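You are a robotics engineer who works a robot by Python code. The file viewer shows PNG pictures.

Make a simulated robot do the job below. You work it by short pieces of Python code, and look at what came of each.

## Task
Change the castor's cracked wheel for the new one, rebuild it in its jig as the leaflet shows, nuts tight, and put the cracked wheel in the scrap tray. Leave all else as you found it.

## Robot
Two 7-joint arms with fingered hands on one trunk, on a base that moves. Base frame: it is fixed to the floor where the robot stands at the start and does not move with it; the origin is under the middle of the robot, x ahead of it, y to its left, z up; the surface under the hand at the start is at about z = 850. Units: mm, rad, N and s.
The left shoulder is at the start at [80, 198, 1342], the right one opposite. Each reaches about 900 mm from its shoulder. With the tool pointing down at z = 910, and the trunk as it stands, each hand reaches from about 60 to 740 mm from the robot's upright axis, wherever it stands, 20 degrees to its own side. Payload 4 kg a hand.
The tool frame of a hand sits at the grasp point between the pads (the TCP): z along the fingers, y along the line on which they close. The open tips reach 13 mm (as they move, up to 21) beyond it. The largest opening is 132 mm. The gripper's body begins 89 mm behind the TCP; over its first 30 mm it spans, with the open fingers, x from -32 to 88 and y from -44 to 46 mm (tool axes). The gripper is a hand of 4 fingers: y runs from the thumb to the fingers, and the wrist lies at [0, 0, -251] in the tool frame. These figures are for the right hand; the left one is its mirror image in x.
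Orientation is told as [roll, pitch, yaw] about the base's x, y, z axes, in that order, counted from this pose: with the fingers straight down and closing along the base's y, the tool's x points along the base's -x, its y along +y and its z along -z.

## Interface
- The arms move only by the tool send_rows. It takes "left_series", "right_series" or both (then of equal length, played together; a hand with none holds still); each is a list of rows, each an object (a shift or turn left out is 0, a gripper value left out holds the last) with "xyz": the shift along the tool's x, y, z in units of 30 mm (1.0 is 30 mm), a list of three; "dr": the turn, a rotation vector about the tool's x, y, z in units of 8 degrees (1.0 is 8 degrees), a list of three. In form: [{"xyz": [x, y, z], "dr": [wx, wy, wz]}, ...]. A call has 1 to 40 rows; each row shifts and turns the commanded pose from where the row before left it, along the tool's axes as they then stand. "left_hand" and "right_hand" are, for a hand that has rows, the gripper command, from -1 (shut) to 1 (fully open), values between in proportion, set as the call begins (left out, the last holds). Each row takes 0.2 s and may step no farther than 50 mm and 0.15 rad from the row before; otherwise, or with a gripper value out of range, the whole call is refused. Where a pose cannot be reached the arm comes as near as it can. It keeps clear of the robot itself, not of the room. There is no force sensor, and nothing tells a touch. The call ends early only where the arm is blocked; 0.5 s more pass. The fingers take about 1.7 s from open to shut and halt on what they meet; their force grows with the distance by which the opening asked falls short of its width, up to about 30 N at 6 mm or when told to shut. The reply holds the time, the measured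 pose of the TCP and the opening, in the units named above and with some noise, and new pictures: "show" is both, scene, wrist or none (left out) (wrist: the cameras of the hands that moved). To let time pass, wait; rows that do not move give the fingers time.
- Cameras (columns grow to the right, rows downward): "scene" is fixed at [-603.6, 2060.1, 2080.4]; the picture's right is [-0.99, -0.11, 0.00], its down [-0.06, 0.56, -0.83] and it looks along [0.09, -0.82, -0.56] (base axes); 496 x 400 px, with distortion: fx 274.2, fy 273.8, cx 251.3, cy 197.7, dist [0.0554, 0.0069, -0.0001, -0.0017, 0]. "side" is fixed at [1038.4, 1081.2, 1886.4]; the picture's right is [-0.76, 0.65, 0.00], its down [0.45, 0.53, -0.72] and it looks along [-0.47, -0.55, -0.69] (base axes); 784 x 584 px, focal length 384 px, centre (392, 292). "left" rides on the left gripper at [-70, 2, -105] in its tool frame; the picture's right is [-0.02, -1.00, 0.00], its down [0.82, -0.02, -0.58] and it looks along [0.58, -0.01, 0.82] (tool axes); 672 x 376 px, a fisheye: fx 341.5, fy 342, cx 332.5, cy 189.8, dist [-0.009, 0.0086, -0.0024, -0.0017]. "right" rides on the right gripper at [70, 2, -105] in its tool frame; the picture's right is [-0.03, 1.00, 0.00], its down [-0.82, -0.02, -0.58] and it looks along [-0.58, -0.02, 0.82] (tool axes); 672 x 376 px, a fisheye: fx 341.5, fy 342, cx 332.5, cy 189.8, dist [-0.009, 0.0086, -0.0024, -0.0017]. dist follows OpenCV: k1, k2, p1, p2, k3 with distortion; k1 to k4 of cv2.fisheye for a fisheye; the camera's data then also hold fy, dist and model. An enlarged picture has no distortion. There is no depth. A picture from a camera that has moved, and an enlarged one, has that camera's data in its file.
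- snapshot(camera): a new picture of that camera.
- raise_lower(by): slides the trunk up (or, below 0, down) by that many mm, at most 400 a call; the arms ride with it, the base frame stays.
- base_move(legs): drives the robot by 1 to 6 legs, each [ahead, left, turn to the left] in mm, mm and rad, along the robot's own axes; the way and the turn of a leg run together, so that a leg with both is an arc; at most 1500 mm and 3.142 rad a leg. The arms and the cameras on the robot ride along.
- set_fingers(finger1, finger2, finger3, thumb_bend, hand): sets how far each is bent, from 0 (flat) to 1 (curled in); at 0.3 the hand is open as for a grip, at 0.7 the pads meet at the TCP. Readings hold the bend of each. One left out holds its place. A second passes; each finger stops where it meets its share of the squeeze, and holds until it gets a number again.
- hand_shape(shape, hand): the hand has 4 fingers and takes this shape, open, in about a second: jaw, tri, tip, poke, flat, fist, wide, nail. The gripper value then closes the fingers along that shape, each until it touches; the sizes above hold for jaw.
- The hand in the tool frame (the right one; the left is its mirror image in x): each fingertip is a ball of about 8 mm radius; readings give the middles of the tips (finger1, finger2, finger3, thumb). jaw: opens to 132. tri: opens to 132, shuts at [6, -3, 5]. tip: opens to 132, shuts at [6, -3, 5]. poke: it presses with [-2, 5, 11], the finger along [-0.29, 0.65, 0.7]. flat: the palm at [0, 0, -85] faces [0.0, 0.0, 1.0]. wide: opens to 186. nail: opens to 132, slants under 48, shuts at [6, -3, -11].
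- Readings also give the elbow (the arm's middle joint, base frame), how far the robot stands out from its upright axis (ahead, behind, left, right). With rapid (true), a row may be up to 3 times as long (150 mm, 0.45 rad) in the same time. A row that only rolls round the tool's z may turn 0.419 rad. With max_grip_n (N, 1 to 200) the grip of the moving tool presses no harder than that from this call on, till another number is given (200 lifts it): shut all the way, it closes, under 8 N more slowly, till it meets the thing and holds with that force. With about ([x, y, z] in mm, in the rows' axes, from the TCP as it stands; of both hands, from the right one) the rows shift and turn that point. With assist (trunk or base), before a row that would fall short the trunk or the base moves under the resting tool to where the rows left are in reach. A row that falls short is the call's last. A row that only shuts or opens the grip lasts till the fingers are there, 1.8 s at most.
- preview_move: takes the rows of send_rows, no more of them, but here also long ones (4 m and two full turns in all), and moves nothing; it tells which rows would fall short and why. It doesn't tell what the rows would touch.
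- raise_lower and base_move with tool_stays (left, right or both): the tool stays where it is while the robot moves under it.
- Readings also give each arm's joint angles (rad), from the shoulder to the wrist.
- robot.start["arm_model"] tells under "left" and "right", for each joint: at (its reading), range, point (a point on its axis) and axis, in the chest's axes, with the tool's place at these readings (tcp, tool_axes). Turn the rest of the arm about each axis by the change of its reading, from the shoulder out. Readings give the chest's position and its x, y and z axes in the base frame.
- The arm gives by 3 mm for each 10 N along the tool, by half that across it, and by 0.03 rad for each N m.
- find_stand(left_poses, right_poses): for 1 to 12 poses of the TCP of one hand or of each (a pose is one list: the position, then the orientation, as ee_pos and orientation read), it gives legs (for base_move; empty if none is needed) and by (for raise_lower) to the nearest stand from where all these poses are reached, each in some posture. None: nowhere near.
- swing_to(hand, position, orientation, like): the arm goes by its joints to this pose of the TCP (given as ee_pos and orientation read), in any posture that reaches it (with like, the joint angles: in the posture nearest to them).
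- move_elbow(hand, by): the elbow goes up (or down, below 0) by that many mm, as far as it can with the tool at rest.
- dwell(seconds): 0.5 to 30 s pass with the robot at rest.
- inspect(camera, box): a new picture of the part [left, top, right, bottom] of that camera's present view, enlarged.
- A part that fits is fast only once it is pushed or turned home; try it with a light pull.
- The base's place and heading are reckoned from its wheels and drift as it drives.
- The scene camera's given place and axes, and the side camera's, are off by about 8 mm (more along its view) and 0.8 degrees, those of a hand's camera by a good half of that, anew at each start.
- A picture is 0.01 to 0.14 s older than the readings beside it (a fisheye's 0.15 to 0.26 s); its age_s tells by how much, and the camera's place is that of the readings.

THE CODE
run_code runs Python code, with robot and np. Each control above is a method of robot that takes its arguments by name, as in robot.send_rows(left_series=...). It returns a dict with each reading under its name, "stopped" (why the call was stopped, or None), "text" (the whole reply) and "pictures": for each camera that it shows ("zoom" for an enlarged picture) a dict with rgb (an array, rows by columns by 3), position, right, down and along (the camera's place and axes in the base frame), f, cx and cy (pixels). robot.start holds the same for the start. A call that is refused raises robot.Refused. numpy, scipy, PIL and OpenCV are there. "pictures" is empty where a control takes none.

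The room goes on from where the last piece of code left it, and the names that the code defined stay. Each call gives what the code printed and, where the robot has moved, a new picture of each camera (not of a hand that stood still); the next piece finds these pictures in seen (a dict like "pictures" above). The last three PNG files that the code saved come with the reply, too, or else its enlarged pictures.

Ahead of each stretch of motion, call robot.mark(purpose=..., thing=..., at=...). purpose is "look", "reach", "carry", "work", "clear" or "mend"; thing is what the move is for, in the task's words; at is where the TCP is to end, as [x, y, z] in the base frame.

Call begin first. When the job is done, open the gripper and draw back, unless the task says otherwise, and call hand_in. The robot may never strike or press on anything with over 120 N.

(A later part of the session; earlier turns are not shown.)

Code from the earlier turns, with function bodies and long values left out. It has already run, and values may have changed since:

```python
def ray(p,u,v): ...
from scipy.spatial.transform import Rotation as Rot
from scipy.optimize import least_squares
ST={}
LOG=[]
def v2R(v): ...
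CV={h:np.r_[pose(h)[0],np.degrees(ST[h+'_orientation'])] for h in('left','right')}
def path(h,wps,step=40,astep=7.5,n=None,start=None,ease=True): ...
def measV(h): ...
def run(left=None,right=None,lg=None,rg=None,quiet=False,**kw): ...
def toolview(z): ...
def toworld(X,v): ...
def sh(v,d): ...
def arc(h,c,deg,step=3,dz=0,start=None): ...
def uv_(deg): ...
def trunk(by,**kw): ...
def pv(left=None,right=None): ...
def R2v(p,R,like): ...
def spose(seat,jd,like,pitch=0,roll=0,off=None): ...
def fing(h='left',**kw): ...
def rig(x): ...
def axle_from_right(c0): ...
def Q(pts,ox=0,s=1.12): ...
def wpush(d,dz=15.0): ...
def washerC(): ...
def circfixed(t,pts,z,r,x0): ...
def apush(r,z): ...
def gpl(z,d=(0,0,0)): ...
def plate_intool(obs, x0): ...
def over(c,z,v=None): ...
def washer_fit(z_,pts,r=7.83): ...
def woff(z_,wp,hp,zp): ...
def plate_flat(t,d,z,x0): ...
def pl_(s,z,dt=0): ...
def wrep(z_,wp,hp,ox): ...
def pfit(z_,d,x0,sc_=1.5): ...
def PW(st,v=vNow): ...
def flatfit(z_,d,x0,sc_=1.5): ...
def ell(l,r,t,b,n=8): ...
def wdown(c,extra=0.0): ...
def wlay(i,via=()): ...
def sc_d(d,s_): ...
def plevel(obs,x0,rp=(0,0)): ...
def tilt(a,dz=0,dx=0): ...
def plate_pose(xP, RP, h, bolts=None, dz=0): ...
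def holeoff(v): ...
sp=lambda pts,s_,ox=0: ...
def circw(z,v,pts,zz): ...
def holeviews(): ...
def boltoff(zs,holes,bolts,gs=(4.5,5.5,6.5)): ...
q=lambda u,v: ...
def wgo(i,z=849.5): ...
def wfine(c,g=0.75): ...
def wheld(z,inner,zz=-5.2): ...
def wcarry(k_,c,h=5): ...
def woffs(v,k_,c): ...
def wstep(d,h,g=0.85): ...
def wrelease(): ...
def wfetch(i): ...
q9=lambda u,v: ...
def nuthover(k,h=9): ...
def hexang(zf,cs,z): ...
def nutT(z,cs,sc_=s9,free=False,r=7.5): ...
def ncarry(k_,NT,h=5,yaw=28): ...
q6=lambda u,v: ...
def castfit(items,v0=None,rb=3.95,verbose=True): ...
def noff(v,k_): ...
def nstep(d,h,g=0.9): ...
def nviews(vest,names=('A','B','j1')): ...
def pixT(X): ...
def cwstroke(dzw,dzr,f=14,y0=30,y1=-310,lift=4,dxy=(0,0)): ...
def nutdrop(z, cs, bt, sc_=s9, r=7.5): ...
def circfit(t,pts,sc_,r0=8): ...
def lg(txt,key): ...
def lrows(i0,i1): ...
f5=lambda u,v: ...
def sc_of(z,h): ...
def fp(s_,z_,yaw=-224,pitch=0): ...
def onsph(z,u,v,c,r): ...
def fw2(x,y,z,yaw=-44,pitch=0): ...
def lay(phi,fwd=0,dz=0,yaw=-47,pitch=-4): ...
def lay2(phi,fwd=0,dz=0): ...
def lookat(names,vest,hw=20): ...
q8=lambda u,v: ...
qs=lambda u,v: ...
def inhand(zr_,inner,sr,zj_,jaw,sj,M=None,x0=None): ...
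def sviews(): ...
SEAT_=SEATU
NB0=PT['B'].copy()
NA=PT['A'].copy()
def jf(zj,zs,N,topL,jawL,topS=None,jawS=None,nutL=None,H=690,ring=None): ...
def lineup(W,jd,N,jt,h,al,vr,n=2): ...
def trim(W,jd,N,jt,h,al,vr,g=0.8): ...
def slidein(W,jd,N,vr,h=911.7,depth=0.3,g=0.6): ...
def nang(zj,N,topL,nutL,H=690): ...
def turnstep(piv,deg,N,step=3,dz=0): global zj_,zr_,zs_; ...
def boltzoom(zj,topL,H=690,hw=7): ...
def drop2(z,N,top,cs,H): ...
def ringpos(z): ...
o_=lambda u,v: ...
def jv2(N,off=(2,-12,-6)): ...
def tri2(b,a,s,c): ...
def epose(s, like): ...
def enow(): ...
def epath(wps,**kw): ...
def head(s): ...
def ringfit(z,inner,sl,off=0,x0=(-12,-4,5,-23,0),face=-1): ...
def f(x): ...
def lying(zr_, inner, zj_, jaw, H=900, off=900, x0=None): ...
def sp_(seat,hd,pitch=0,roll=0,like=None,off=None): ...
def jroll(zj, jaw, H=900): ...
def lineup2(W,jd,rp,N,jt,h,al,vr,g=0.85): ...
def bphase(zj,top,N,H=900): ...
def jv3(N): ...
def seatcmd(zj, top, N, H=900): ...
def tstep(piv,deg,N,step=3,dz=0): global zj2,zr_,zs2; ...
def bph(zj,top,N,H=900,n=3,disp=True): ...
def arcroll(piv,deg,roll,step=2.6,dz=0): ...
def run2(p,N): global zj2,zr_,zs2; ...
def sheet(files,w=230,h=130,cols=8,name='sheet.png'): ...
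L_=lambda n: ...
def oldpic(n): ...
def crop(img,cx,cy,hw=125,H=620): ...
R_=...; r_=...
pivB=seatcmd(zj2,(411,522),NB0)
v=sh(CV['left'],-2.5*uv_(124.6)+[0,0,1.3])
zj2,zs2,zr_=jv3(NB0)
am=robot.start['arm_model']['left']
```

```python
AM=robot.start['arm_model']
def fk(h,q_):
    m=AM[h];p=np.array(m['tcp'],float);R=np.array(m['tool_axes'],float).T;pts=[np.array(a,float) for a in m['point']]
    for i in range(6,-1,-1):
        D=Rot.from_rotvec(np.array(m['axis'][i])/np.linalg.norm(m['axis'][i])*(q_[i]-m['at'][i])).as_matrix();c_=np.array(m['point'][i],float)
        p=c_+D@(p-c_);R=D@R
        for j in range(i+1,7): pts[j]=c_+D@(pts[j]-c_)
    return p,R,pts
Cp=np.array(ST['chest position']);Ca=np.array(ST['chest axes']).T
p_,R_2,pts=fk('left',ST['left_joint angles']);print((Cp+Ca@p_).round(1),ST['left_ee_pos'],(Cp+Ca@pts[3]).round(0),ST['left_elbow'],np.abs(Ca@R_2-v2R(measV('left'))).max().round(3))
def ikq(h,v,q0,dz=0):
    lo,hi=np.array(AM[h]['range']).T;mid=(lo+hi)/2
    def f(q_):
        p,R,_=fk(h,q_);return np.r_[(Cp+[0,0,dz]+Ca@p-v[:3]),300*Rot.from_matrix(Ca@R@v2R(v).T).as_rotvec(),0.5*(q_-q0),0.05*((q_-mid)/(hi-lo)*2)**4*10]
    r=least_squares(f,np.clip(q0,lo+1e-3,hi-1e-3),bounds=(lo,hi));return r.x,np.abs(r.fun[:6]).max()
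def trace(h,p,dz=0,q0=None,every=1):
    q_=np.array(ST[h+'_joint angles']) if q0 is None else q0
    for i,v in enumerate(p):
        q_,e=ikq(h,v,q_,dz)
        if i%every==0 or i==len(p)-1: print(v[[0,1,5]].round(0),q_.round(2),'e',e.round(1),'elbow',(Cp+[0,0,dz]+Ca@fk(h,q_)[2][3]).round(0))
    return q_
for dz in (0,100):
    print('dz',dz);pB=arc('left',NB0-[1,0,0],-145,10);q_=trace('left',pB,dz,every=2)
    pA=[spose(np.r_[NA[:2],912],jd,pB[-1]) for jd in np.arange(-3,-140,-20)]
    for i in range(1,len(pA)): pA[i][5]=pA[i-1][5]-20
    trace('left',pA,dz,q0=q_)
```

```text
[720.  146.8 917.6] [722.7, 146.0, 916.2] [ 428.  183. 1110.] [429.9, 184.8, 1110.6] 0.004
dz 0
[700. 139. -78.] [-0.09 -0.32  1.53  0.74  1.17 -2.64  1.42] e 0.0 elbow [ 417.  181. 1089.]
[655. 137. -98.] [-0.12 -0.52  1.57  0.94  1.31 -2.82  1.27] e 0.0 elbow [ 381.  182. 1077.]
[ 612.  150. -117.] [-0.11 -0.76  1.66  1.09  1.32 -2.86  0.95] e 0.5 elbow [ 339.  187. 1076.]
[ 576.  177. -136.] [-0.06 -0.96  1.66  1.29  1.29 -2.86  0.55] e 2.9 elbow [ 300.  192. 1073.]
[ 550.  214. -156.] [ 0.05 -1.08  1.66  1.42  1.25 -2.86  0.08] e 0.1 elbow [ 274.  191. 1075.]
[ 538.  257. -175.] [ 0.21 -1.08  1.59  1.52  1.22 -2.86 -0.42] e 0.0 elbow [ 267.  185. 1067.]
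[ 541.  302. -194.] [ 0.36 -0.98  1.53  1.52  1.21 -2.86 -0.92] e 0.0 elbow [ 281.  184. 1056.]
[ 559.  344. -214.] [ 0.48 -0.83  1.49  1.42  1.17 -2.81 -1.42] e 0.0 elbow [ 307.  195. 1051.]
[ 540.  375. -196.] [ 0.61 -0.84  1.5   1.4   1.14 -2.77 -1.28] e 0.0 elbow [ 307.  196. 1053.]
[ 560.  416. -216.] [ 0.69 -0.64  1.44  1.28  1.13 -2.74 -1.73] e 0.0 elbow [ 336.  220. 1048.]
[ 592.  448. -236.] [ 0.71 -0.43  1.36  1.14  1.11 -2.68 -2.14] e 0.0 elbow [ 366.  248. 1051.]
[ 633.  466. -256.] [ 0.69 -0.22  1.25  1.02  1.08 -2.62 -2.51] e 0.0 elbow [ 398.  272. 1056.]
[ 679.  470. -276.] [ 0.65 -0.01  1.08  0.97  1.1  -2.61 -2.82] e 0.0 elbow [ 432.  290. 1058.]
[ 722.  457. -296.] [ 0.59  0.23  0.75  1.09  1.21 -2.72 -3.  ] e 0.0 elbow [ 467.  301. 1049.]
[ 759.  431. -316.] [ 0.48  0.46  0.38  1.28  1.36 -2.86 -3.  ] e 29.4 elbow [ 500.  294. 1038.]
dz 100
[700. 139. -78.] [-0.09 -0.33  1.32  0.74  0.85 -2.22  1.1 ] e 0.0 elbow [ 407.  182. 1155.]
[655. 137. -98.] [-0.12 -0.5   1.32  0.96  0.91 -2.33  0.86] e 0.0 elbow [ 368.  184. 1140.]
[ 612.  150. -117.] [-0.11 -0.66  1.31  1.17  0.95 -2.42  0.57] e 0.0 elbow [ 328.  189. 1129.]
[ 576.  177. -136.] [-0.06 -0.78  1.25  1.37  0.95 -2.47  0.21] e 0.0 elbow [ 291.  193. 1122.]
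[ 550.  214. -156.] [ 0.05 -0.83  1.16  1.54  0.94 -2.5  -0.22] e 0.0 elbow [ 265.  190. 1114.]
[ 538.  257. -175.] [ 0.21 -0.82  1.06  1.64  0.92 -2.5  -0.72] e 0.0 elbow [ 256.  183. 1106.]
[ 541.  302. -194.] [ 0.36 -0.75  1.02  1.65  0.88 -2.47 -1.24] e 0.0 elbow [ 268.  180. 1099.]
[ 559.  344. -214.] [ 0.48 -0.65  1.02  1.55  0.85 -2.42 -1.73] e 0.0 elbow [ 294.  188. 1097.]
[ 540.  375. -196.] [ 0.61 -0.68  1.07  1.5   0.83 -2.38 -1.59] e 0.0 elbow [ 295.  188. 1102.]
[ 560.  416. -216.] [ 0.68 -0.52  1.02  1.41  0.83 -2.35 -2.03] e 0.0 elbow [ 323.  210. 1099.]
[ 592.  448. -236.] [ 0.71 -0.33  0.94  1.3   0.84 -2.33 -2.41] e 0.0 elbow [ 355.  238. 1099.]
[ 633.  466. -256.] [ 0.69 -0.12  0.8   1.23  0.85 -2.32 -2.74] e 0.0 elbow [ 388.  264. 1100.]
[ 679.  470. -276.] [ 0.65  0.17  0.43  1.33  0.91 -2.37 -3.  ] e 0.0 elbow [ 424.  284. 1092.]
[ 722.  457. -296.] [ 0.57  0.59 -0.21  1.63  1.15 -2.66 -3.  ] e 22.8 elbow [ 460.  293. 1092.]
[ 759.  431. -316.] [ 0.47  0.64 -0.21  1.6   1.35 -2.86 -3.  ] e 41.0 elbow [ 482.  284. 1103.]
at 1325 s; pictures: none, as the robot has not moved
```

```python
for dz in (0,40,80,100): trace('right',[CV['right']],dz)
for dz in (60,80):
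    print('dz',dz);pB=arc('left',NB0-[1,0,0],-145,10);q_=trace('left',pB,dz,every=3)
    pA=[spose(np.r_[NA[:2],912],jd,pB[-1]) for jd in np.arange(57,-100,-30)];pA[0][5]=(pA[0][5]%360)-360
    for i in range(1,len(pA)): pA[i][5]=pA[i-1][5]-30
    trace('left',pA,dz,q0=q_)
```

```text
[ 772. -294.  235.] [ 0.22  0.08  1.49  0.42  1.11 -2.57  1.45] e 0.0 elbow [ 476. -244. 1142.]
[ 772. -294.  235.] [ 0.22  0.03  1.42  0.47  1.01 -2.43  1.34] e 0.0 elbow [ 471. -243. 1162.]
[ 772. -294.  235.] [ 0.22 -0.    1.35  0.49  0.91 -2.29  1.23] e 0.0 elbow [ 467. -242. 1185.]
[ 772. -294.  235.] [ 0.22 -0.01  1.32  0.49  0.86 -2.22  1.18] e 0.0 elbow [ 465. -241. 1198.]
dz 60
[700. 139. -78.] [-0.09 -0.33  1.4   0.76  0.96 -2.38  1.21] e 0.0 elbow [ 410.  182. 1126.]
[ 633.  142. -107.] [-0.12 -0.6   1.4   1.09  1.08 -2.57  0.88] e 0.0 elbow [ 353.  185. 1105.]
[ 576.  177. -136.] [-0.06 -0.83  1.38  1.37  1.11 -2.66  0.36] e 0.0 elbow [ 296.  192. 1097.]
[ 542.  235. -165.] [ 0.13 -0.91  1.28  1.58  1.07 -2.67 -0.34] e 0.0 elbow [ 263.  187. 1089.]
[ 541.  302. -194.] [ 0.36 -0.84  1.22  1.6   0.99 -2.61 -1.14] e 0.0 elbow [ 273.  181. 1080.]
[ 559.  344. -214.] [ 0.48 -0.74  1.22  1.5   0.95 -2.55 -1.64] e 0.0 elbow [ 299.  191. 1079.]
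[ 572.  249. -136.] [ 0.18 -0.88  1.45  1.32  0.98 -2.54  0.01] e 0.0 elbow [ 292.  190. 1106.]
[ 539.  308. -166.] [ 0.39 -0.86  1.27  1.54  0.99 -2.6  -0.69] e 0.0 elbow [ 276.  182. 1085.]
[ 540.  375. -196.] [ 0.61 -0.7   1.17  1.52  0.98 -2.58 -1.44] e 0.0 elbow [ 301.  192. 1073.]
[ 574.  433. -226.] [ 0.7  -0.45  1.09  1.36  0.97 -2.52 -2.09] e 0.0 elbow [ 345.  229. 1071.]
[ 633.  466. -256.] [ 0.69 -0.14  0.92  1.21  0.97 -2.48 -2.63] e 0.0 elbow [ 394.  268. 1074.]
[ 701.  466. -286.] [ 0.62  0.26  0.43  1.33  1.06 -2.56 -3.  ] e 0.0 elbow [ 446.  295. 1066.]
dz 80
[700. 139. -78.] [-0.09 -0.33  1.36  0.75  0.91 -2.3   1.15] e 0.0 elbow [ 408.  182. 1140.]
[ 633.  142. -107.] [-0.12 -0.59  1.36  1.08  1.   -2.47  0.8 ] e 0.0 elbow [ 350.  186. 1119.]
[ 576.  177. -136.] [-0.06 -0.8   1.31  1.37  1.03 -2.56  0.29] e 0.0 elbow [ 294.  192. 1109.]
[ 542.  235. -165.] [ 0.13 -0.87  1.19  1.59  1.   -2.59 -0.4 ] e 0.0 elbow [ 260.  187. 1099.]
[ 541.  302. -194.] [ 0.36 -0.8   1.12  1.62  0.94 -2.54 -1.19] e 0.0 elbow [ 270.  180. 1089.]
[ 559.  344. -214.] [ 0.48 -0.7   1.12  1.52  0.9  -2.48 -1.69] e 0.0 elbow [ 296.  189. 1088.]
[ 572.  249. -136.] [ 0.18 -0.85  1.38  1.32  0.92 -2.46 -0.05] e 0.0 elbow [ 290.  190. 1117.]
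[ 539.  308. -166.] [ 0.39 -0.83  1.2   1.54  0.92 -2.51 -0.76] e 0.0 elbow [ 273.  181. 1098.]
[ 540.  375. -196.] [ 0.61 -0.67  1.1   1.53  0.91 -2.49 -1.51] e 0.0 elbow [ 299.  190. 1085.]
[ 574.  433. -226.] [ 0.7  -0.42  1.01  1.38  0.91 -2.45 -2.15] e 0.0 elbow [ 342.  227. 1081.]
[ 633.  466. -256.] [ 0.69 -0.12  0.83  1.25  0.92 -2.42 -2.67] e 0.0 elbow [ 391.  266. 1084.]
[ 701.  466. -286.] [ 0.62  0.5  -0.11  1.63  1.06 -2.56 -3.  ] e 0.0 elbow [ 446.  295. 1066.]
at 1325 s; pictures: none, as the robot has not moved
```

```python
trunk(100,tool_stays='both');print([l for l in LOG[-1].split('\n') if 'reach' in l or 'stopp' in l])
zj2,zs2,zr_=jv3(NB0)
```

```text
1327.5 l cmd [722.  145.8 917.5  -3.5  -2.6 -68.6] err [ 1.39  0.63 -2.71  0.35  0.25 -0.49] camerr [ 1.43  2.26 -2.54  0.21  0.13 -0.27] w 15.8 q [-0.066, -0.278, 1.599, 0.524, 0.97, -2.395, 1.361] chestz 1286.3
1327.5 r cmd [ 772.  -294.   980.9   -0.3    4.3  235.2] err [ 0.    0.5  -0.7   0.11 -0.11  0.  ] camerr [ 0.6  -0.24 -1.38 -0.1  -0.05  0.01] w 61.3 q [0.222, 0.04, 1.613, 0.241, 0.972, -2.384, 1.302] chestz 1286.3
moved 12.0 None
['right hand out of reach, approached as far as the arm can: row 1']
[[-18.2, 13.0, 5.6], [18.1, 11.8, 5.1], [17.8, -14.3, 6.7], [-18.0, -16.8, 6.2]]
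at 1328 s; pictures: scene, side, d500.png, d501.png
```

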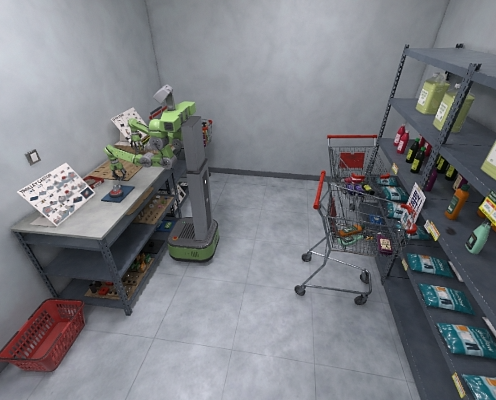

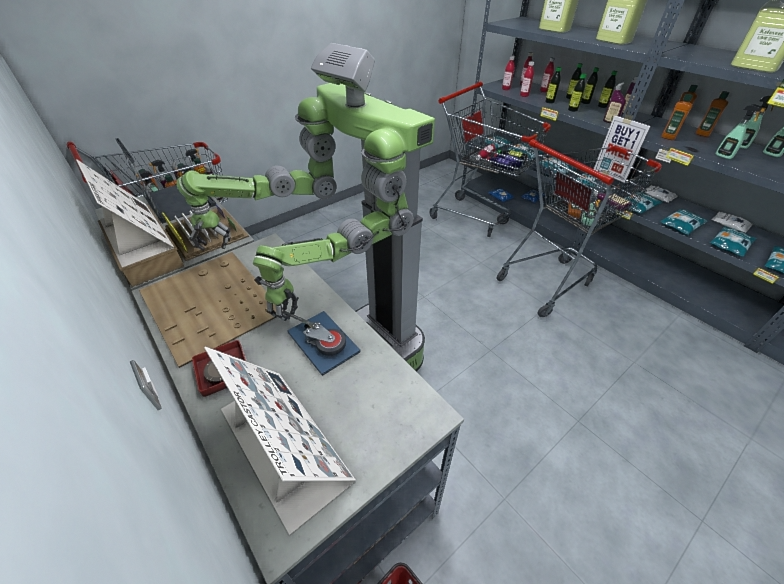

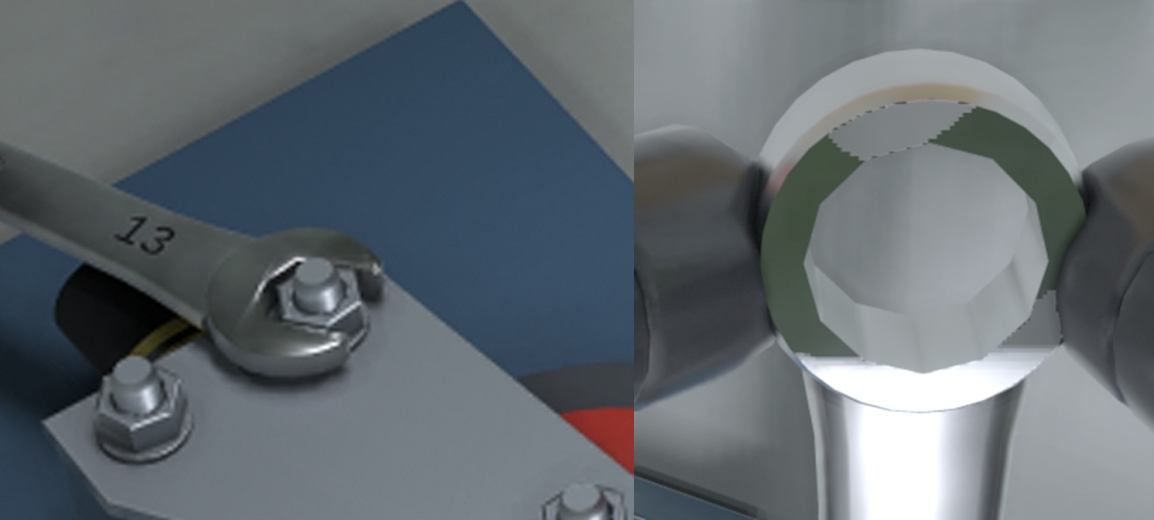

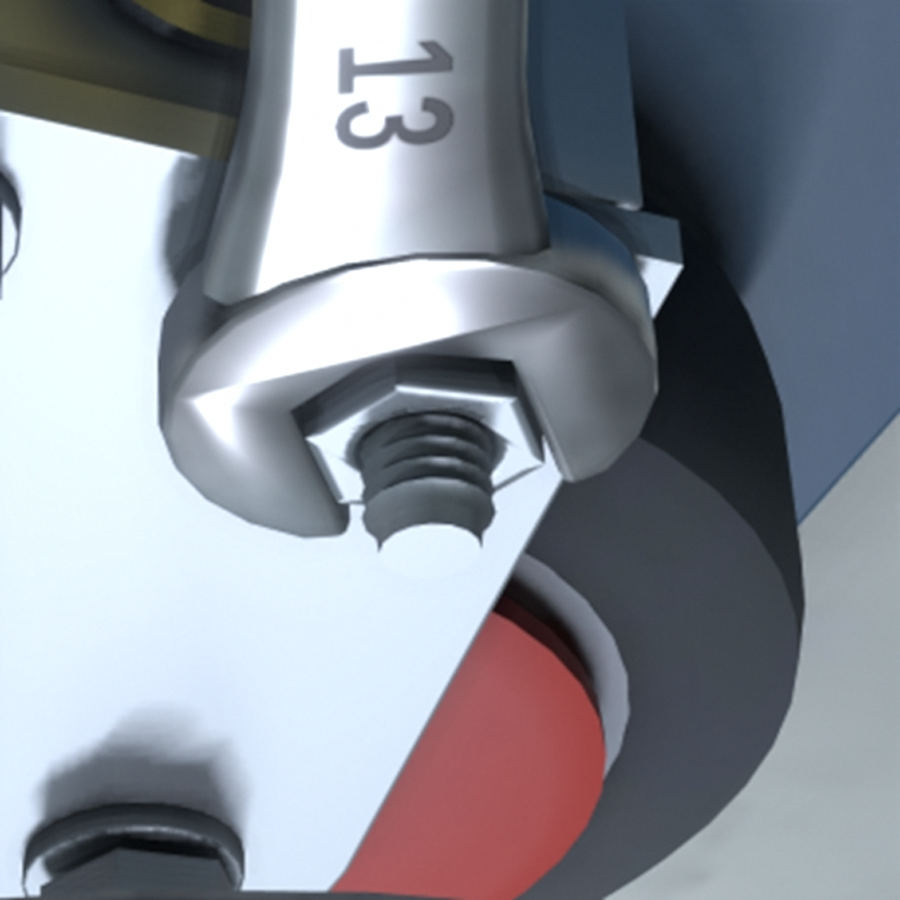

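```python
CV['right']=measV('right');CV['right'][5]%=360
v=CV['right'].copy();v[:3]=[660,-285,985];p=path('right',[v]);trace('right',p[-1:],0)
if pv(right=p):
    robot.mark(purpose='clear',thing='idle right hand (lets the trunk rise)',at=[float(a) for a in v[:3]])
    run(right=p)
    robot.mark(purpose='work',thing='nut B (trunk up for one long stroke)',at=[float(a) for a in CV['left'][:3]])
    trunk(88,tool_stays='left');print([l for l in LOG[-1].split('\n') if 'reach' in l or 'stopp' in l])
    zj2,zs2,zr_=jv3(NB0)
```

```text
[ 660. -285.  235.] [ 0.27 -0.53  1.66  1.    1.38 -2.86  1.68] e 15.6 elbow [ 379. -225. 1090.]
right hand would fall short: row 3, 4 (row 3: joint 3, 6 at its end (1 is at the shoulder); short by 9.0 mm and 0.0 rad; the last pose is in reach with the trunk moved by 50.0 mm; with assist the robot looks for a place from which the rows are in reach)
at 1328 s; pictures: scene, side
```

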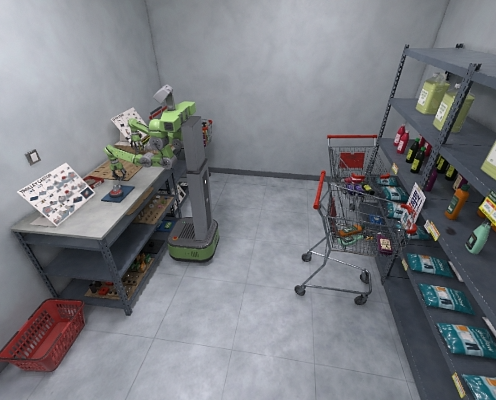

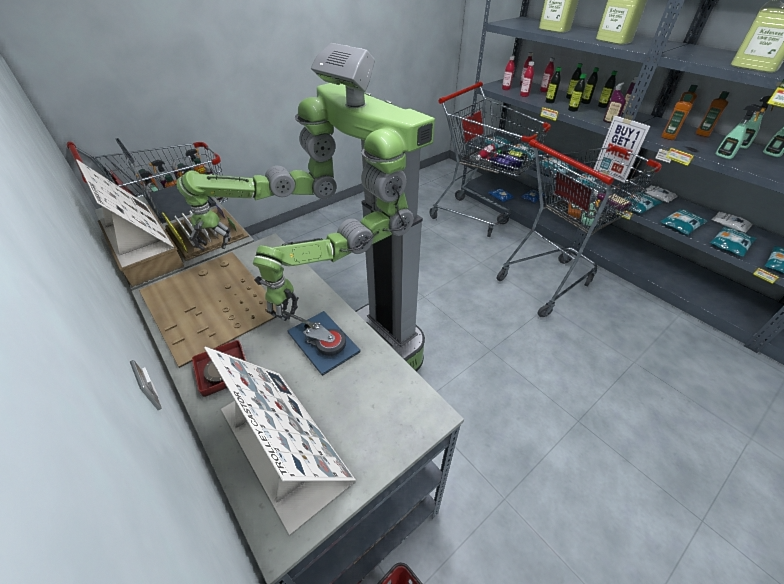

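```python
c=CV['right'].copy()
for pos,tl in (([740,-290,975],25),([730,-290,965],25),([720,-290,965],30)):
    v=R2v(np.array(pos,float),Rot.from_euler('y',-tl,degrees=True).as_matrix()@v2R(c),c);print(v.round(1));trace('right',[v],0);trace('right',[v],90)
v=R2v(np.array([740,-290,970.]),Rot.from_euler('y',-25,degrees=True).as_matrix()@v2R(c),c);p=path('right',[v])
if pv(right=p):
    robot.mark(purpose='clear',thing='idle right hand (lets the trunk rise)',at=[float(a) for a in v[:3]])
    run(right=p)
    robot.mark(purpose='work',thing='nut B (trunk up for one long stroke)',at=[float(a) for a in CV['left'][:3]])
    trunk(88,tool_stays='left');print([l for l in LOG[-1].split('\n') if 'reach' in l or 'stopp' in l])
    zj2,zs2,zr_=jv3(NB0)
```

```text
[ 740.  -290.   975.    21.2   17.9  239.4]
[ 740. -290.  239.] [ 0.3  -0.51  1.41  1.29  0.96 -2.17  1.13] e 0.0 elbow [ 368. -225. 1051.]
[ 740. -290.  239.] [ 0.3  -0.6   1.32  1.21  0.76 -1.81  0.89] e 0.0 elbow [ 341. -216. 1123.]
[ 730.  -290.   965.    21.2   17.9  239.4]
[ 730. -290.  239.] [ 0.31 -0.56  1.39  1.34  0.95 -2.15  1.1 ] e 0.0 elbow [ 356. -222. 1046.]
[ 730. -290.  239.] [ 0.31 -0.63  1.3   1.25  0.76 -1.78  0.86] e 0.0 elbow [ 331. -213. 1119.]
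[ 720.  -290.   965.    25.7   20.3  240.9]
[ 720. -290.  241.] [ 0.34 -0.65  1.34  1.49  0.92 -2.04  1.01] e 0.0 elbow [ 331. -214. 1034.]
[ 720. -290.  241.] [ 0.34 -0.72  1.24  1.39  0.75 -1.67  0.77] e 0.0 elbow [ 304. -205. 1110.]
every row is in reach
1329.6 r cmd [ 740.  -290.   970.    21.2   17.9  239.4] err [ 1.2   0.7   0.5  -0.24 -0.15 -0.1 ] camerr [ 1.76  0.59  0.12 -0.28 -0.07 -0.06] w 61.3 q [0.297, -0.688, 1.648, 1.077, 0.833, -1.953, 0.979] chestz 1286.6
1331.7 l cmd [722.  145.8 917.5  -3.5  -2.6 -68.6] err [ 0.99  1.13 -2.81  0.29  0.25 -0.49] camerr [ 2.15  1.27 -5.11  0.1   0.14 -0.37] w 15.8 q [-0.065, -0.262, 1.363, 0.59, 0.803, -2.14, 1.185] chestz 1370.9
1331.7 r cmd [ 740.  -290.  1058.    21.2   17.9  239.4] err [ 1.    1.1   1.8  -0.24 -0.15 -0.1 ] camerr [ 1.95  2.08  1.28 -0.2  -0.09 -0.06] w 61.3 q [0.297, -0.698, 1.679, 1.056, 0.833, -1.953, 0.977] chestz 1370.9
moved 84.30000000000018 None
[]
[[-18.2, 13.0, 5.6], [18.1, 11.8, 5.1], [17.8, -14.3, 6.7], [-18.0, -16.8, 6.2]]
at 1332 s; pictures: scene, right, side, d502.png, d503.png
```

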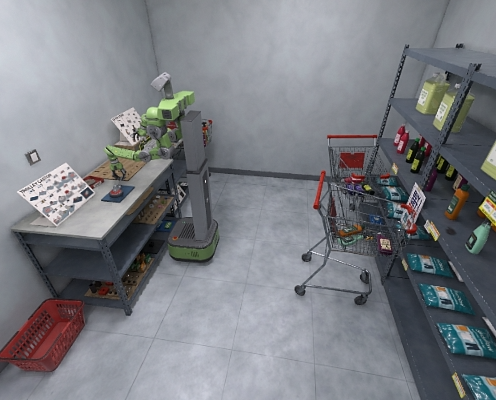

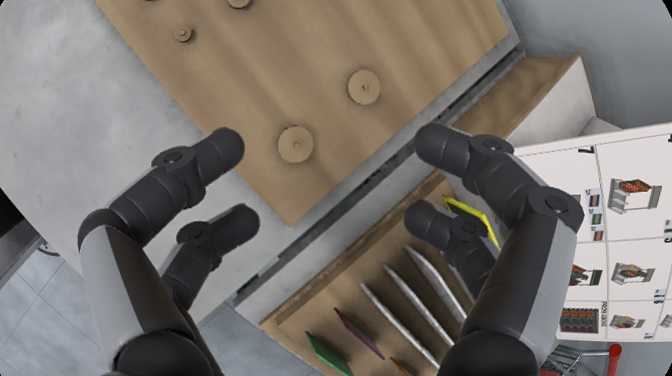

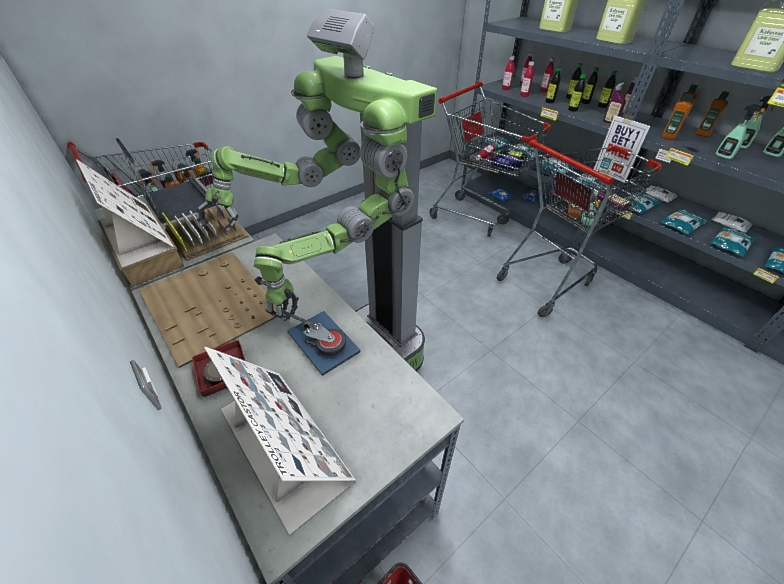

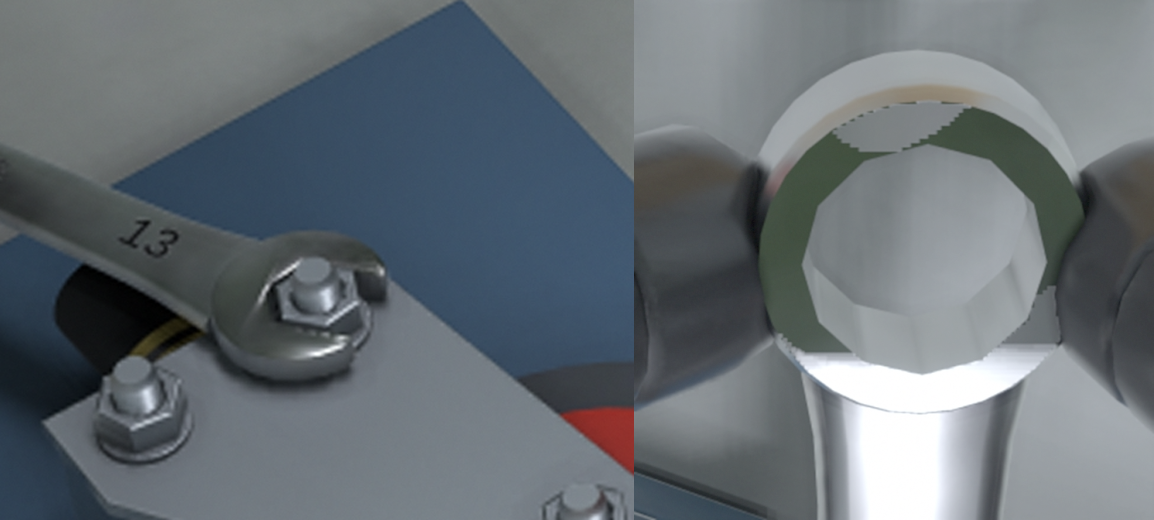

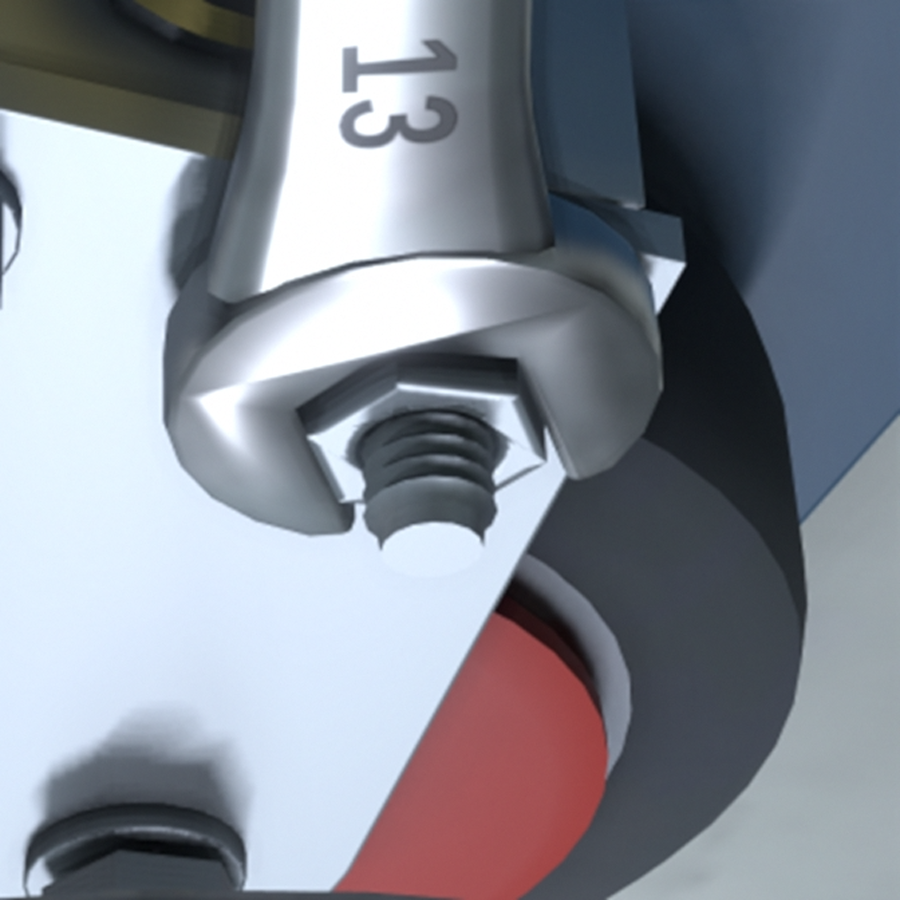

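```python
rT=np.array([-20.9,-2.3,4.9])
x_=jroll(zj2,{'tipA':(345,532),'tipB':(575,478),'cA':(297,409),'cB':(516,359)});RT=Rot.from_euler('xyz',[180+x_[0],x_[1],x_[2]],degrees=True).as_matrix()
def seatcmd(zj,top,N,H=900,h=911.3):
    t=toolview(zj);sl=H/672;d=ray(t,top[0]/sl,top[1]/sl)
    c=CV['left'];R=v2R(c);St=rT+RT@SEAT_;up=R.T@np.array([0,0,1.]);top_t=St+up*(N[2]-h)
    Pq=t['position']+d*((top_t-t['position'])@d);print('bolt top in tool',Pq.round(1),'model',top_t.round(1));return toworld(Pq,c)
pivB=seatcmd(zj2,(432,548),NB0,h=910.5);print((NB0-pivB).round(1))
nang(zj2,NB0,(432,548),[(306,437),(398,386),(513,397),(545,459)],H=900);bph(zj2,(432,548),NB0,disp=False)
p=arcroll(pivB,-45,-2,3.5);
for i,v in enumerate(p): v[2]+=1.3*min(1,(i+1)/3)
if pv(left=p):
    robot.mark(purpose='work',thing='nut B (tighten with the spanner)',at=[float(a) for a in p[-1][:3]])
    run2(p,NB0)
```

```text
in hand roll,pitch,yaw [-7.06  2.45  0.6   0.3 ] res 2.6
bolt top in tool [130.1  -3.9 -12. ] model [129.7  -3.3 -11.2]
[ 1.4  4.3 -3.3]
nut z, angle, res 914.48 7.1 2.1
bolt phase (np.float64(0.32), np.float64(0.3), array([247., 245.]))
every row is in reach
1340.0 l cmd [ 622.2  145.2  918.7   -5.5   -2.6 -113.5] err [ 1.47  2.26 -3.03  0.12  0.34 -0.38] camerr [ 0.95  2.81 -4.11  0.07  0.17 -0.48] w 16.0 q [-0.126, -0.681, 1.504, 0.909, 0.866, -2.32, 0.565] chestz 1370.9
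[[-18.0, 15.3, 4.7], [17.7, 11.6, 6.0], [17.7, -12.2, 5.2], [-17.9, -14.4, 6.6]]
at 1340 s; pictures: scene, left, side, d504.png, d505.png
```

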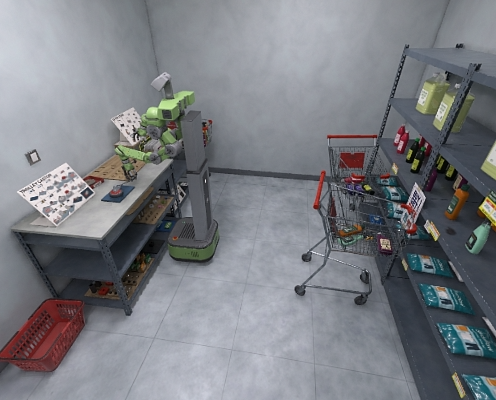

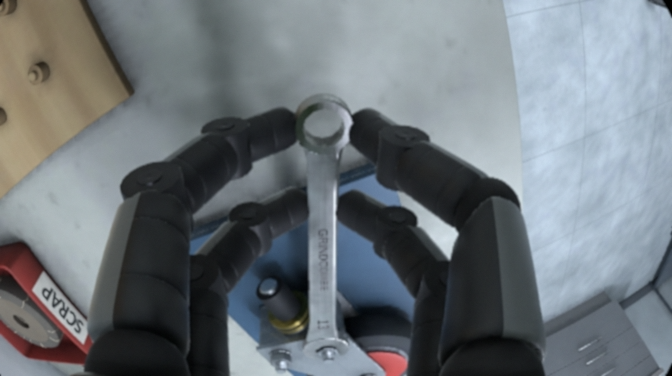

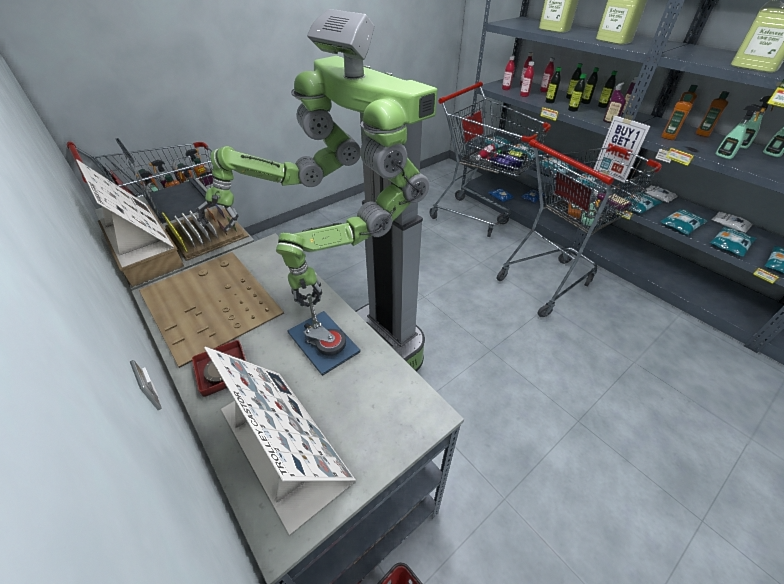

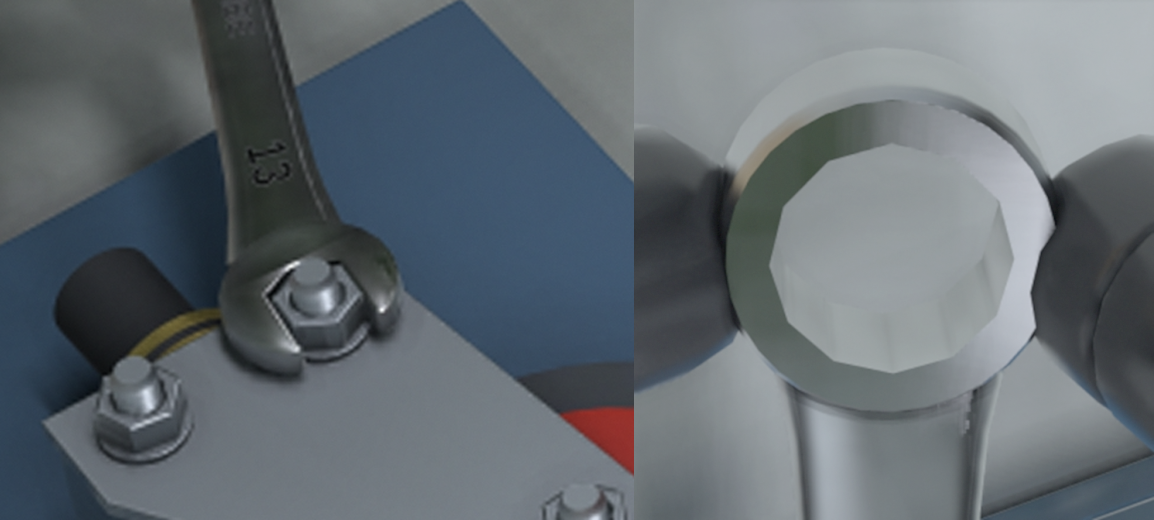

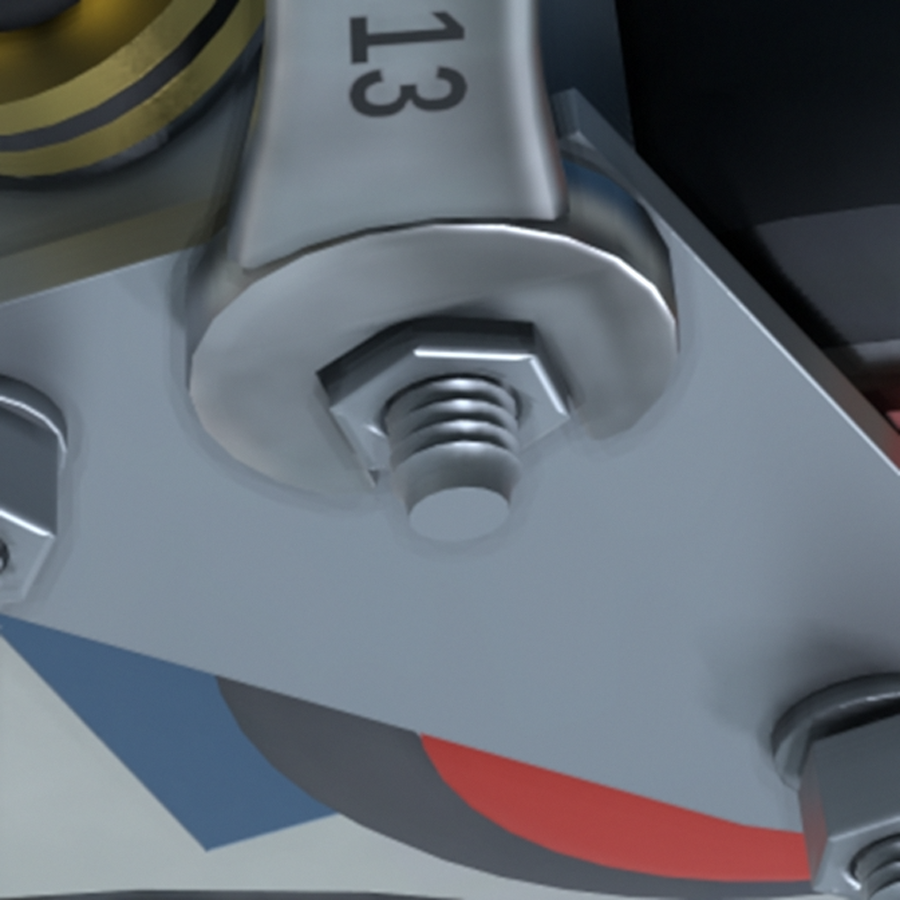

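```python
cs=[(329,408),(414,352),(535,353),(568,415)]
DL=np.array([1.2,2.5,-3.5])
nang(zj2,NB0,(459,513),cs,H=900);drop2(zj2,NB0,(459,513),cs,900);bph(zj2,(459,513),NB0)
x_=jroll(zj2,{'tipA':(366,496),'tipB':(597,438),'cA':(316,375),'cB':(532,323)})
pv_=seatcmd(zj2,(459,513),NB0,h=910.3);print((NB0-pv_).round(1))
```

```text
nut z, angle, res 914.39 24.7 2.2
drop 6.09 ang 24.2 range 226.3 222.7 res 2.0
bolt phase (np.float64(0.36), np.float64(16.4), array([242., 238.]))
in hand roll,pitch,yaw [-7.72  1.63  0.18  0.21] res 1.6
bolt top in tool [129.2  -5.4 -10.4] model [129.7  -3.7 -11.4]
[ 2.9  4.7 -3.3]
at 1340 s; pictures: d506.png
```

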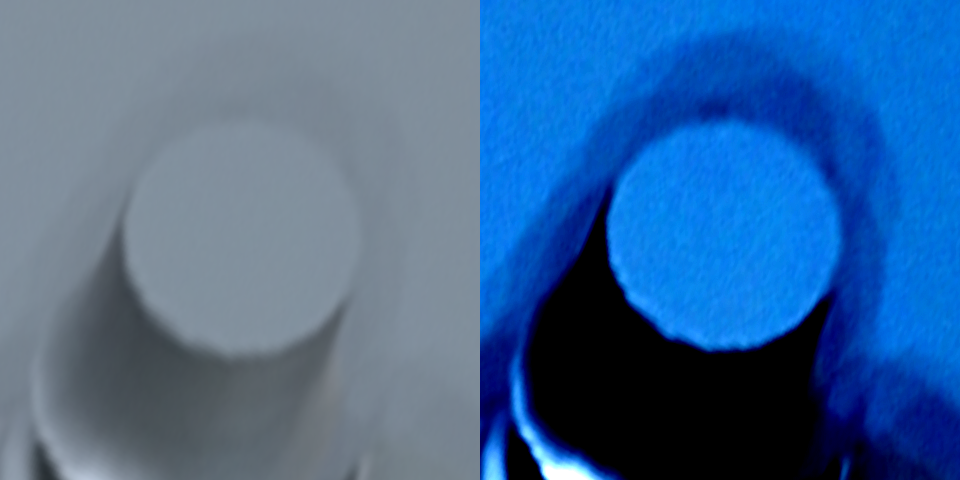

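```python
import inspect as _ins
zj2,zs2,zr_=jv3(NB0)
piv=(pivB+pv_)/2
p=arc('left',piv,-105,3.0);print(len(p),p[-1].round(1));pv(left=p)
```

```text
[[-18.0, 15.3, 4.7], [17.7, 11.6, 6.0], [17.7, -12.2, 5.2], [-17.9, -14.4, 6.6]]
35 [ 566.6  344.   918.7   -5.5   -2.6 -218.5]
every row is in reach
at 1340 s; pictures: scene, side, d507.png, d508.png
```

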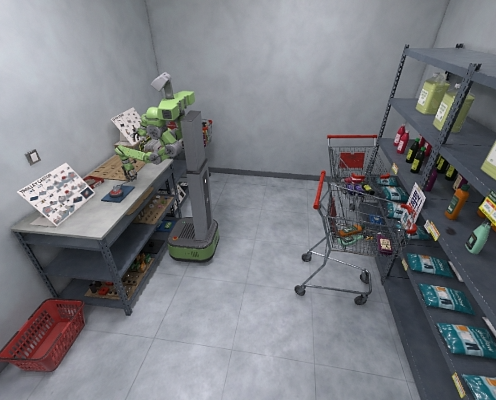

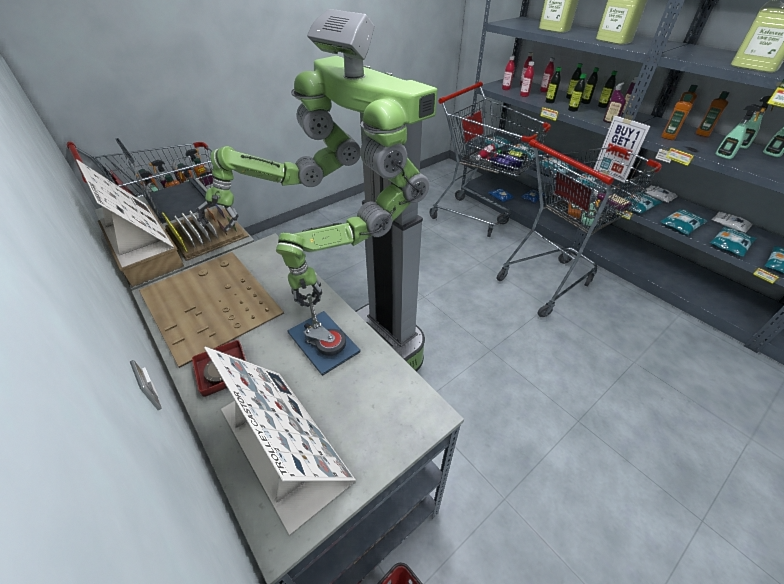

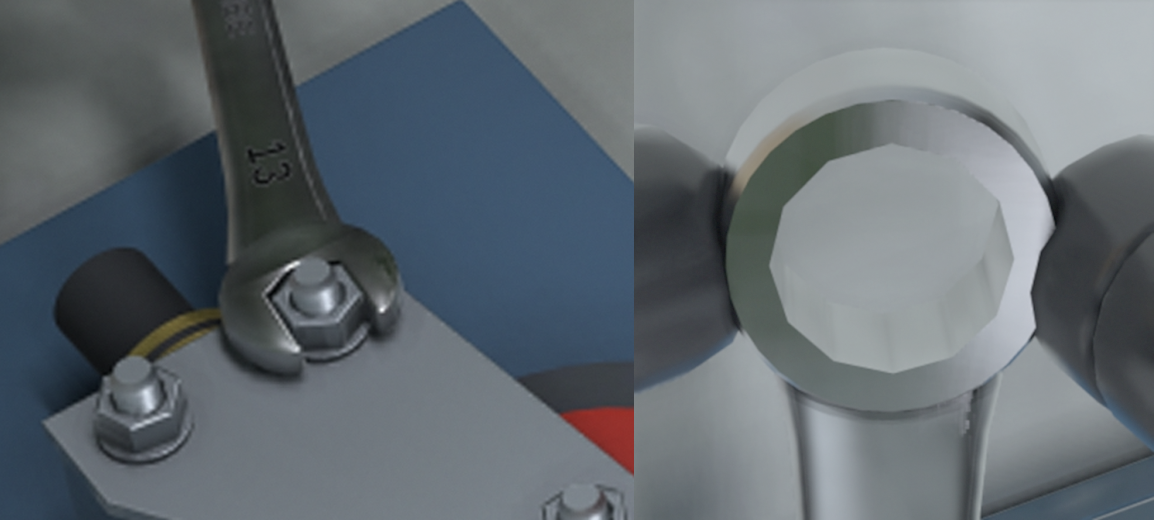

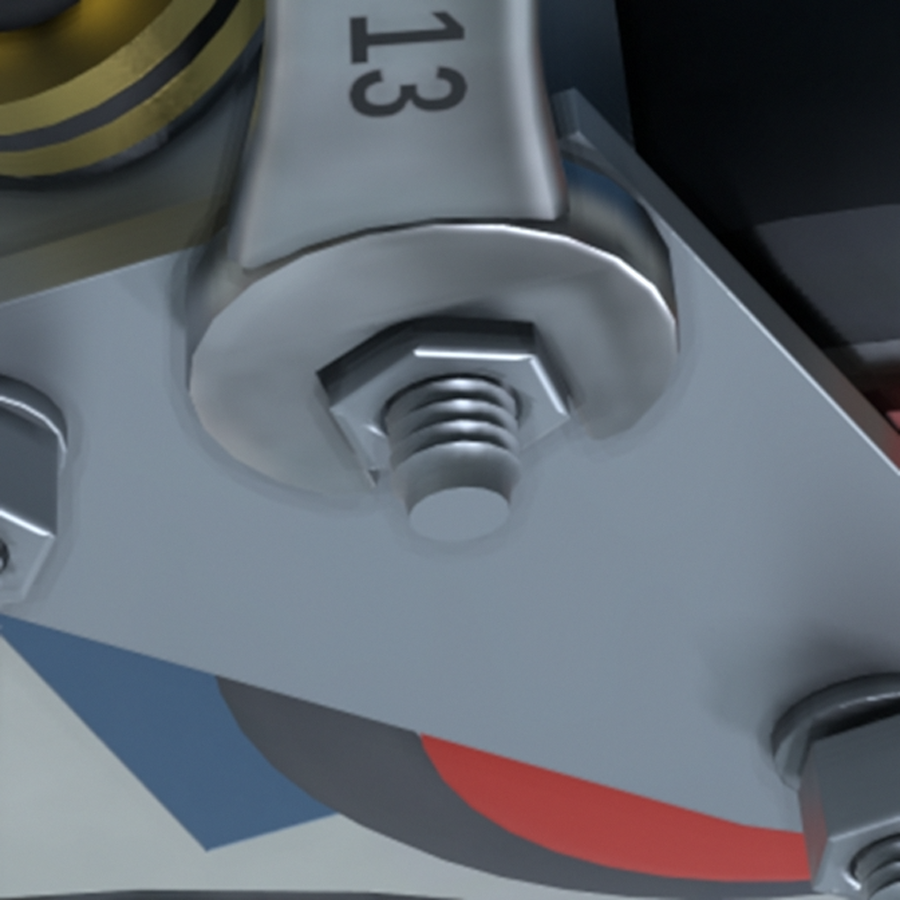

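```python
p=arc('left',piv,-35,3.0,dz=1.2)
robot.mark(purpose='work',thing='nut B (tighten with the spanner)',at=list(map(float,(p[-1][:3]+DL).round(0))))
run2(p,NB0)
```

```text
1343.1 l cmd [ 561.7  194.9  919.9   -5.5   -2.6 -148.5] err [ 0.55  0.82 -0.63 -0.46  0.4  -0.16] camerr [ 2.9   1.73 -0.64 -0.49  0.3  -0.11] w 16.0 q [-0.044, -0.939, 1.438, 1.292, 0.843, -2.402, -0.086] chestz 1367.1
[[-18.4, 15.0, 5.1], [17.7, 11.6, 6.0], [18.0, -12.4, 5.7], [-18.0, -15.9, 4.9]]
at 1343 s; pictures: scene, left, side, d509.png, d510.png
```

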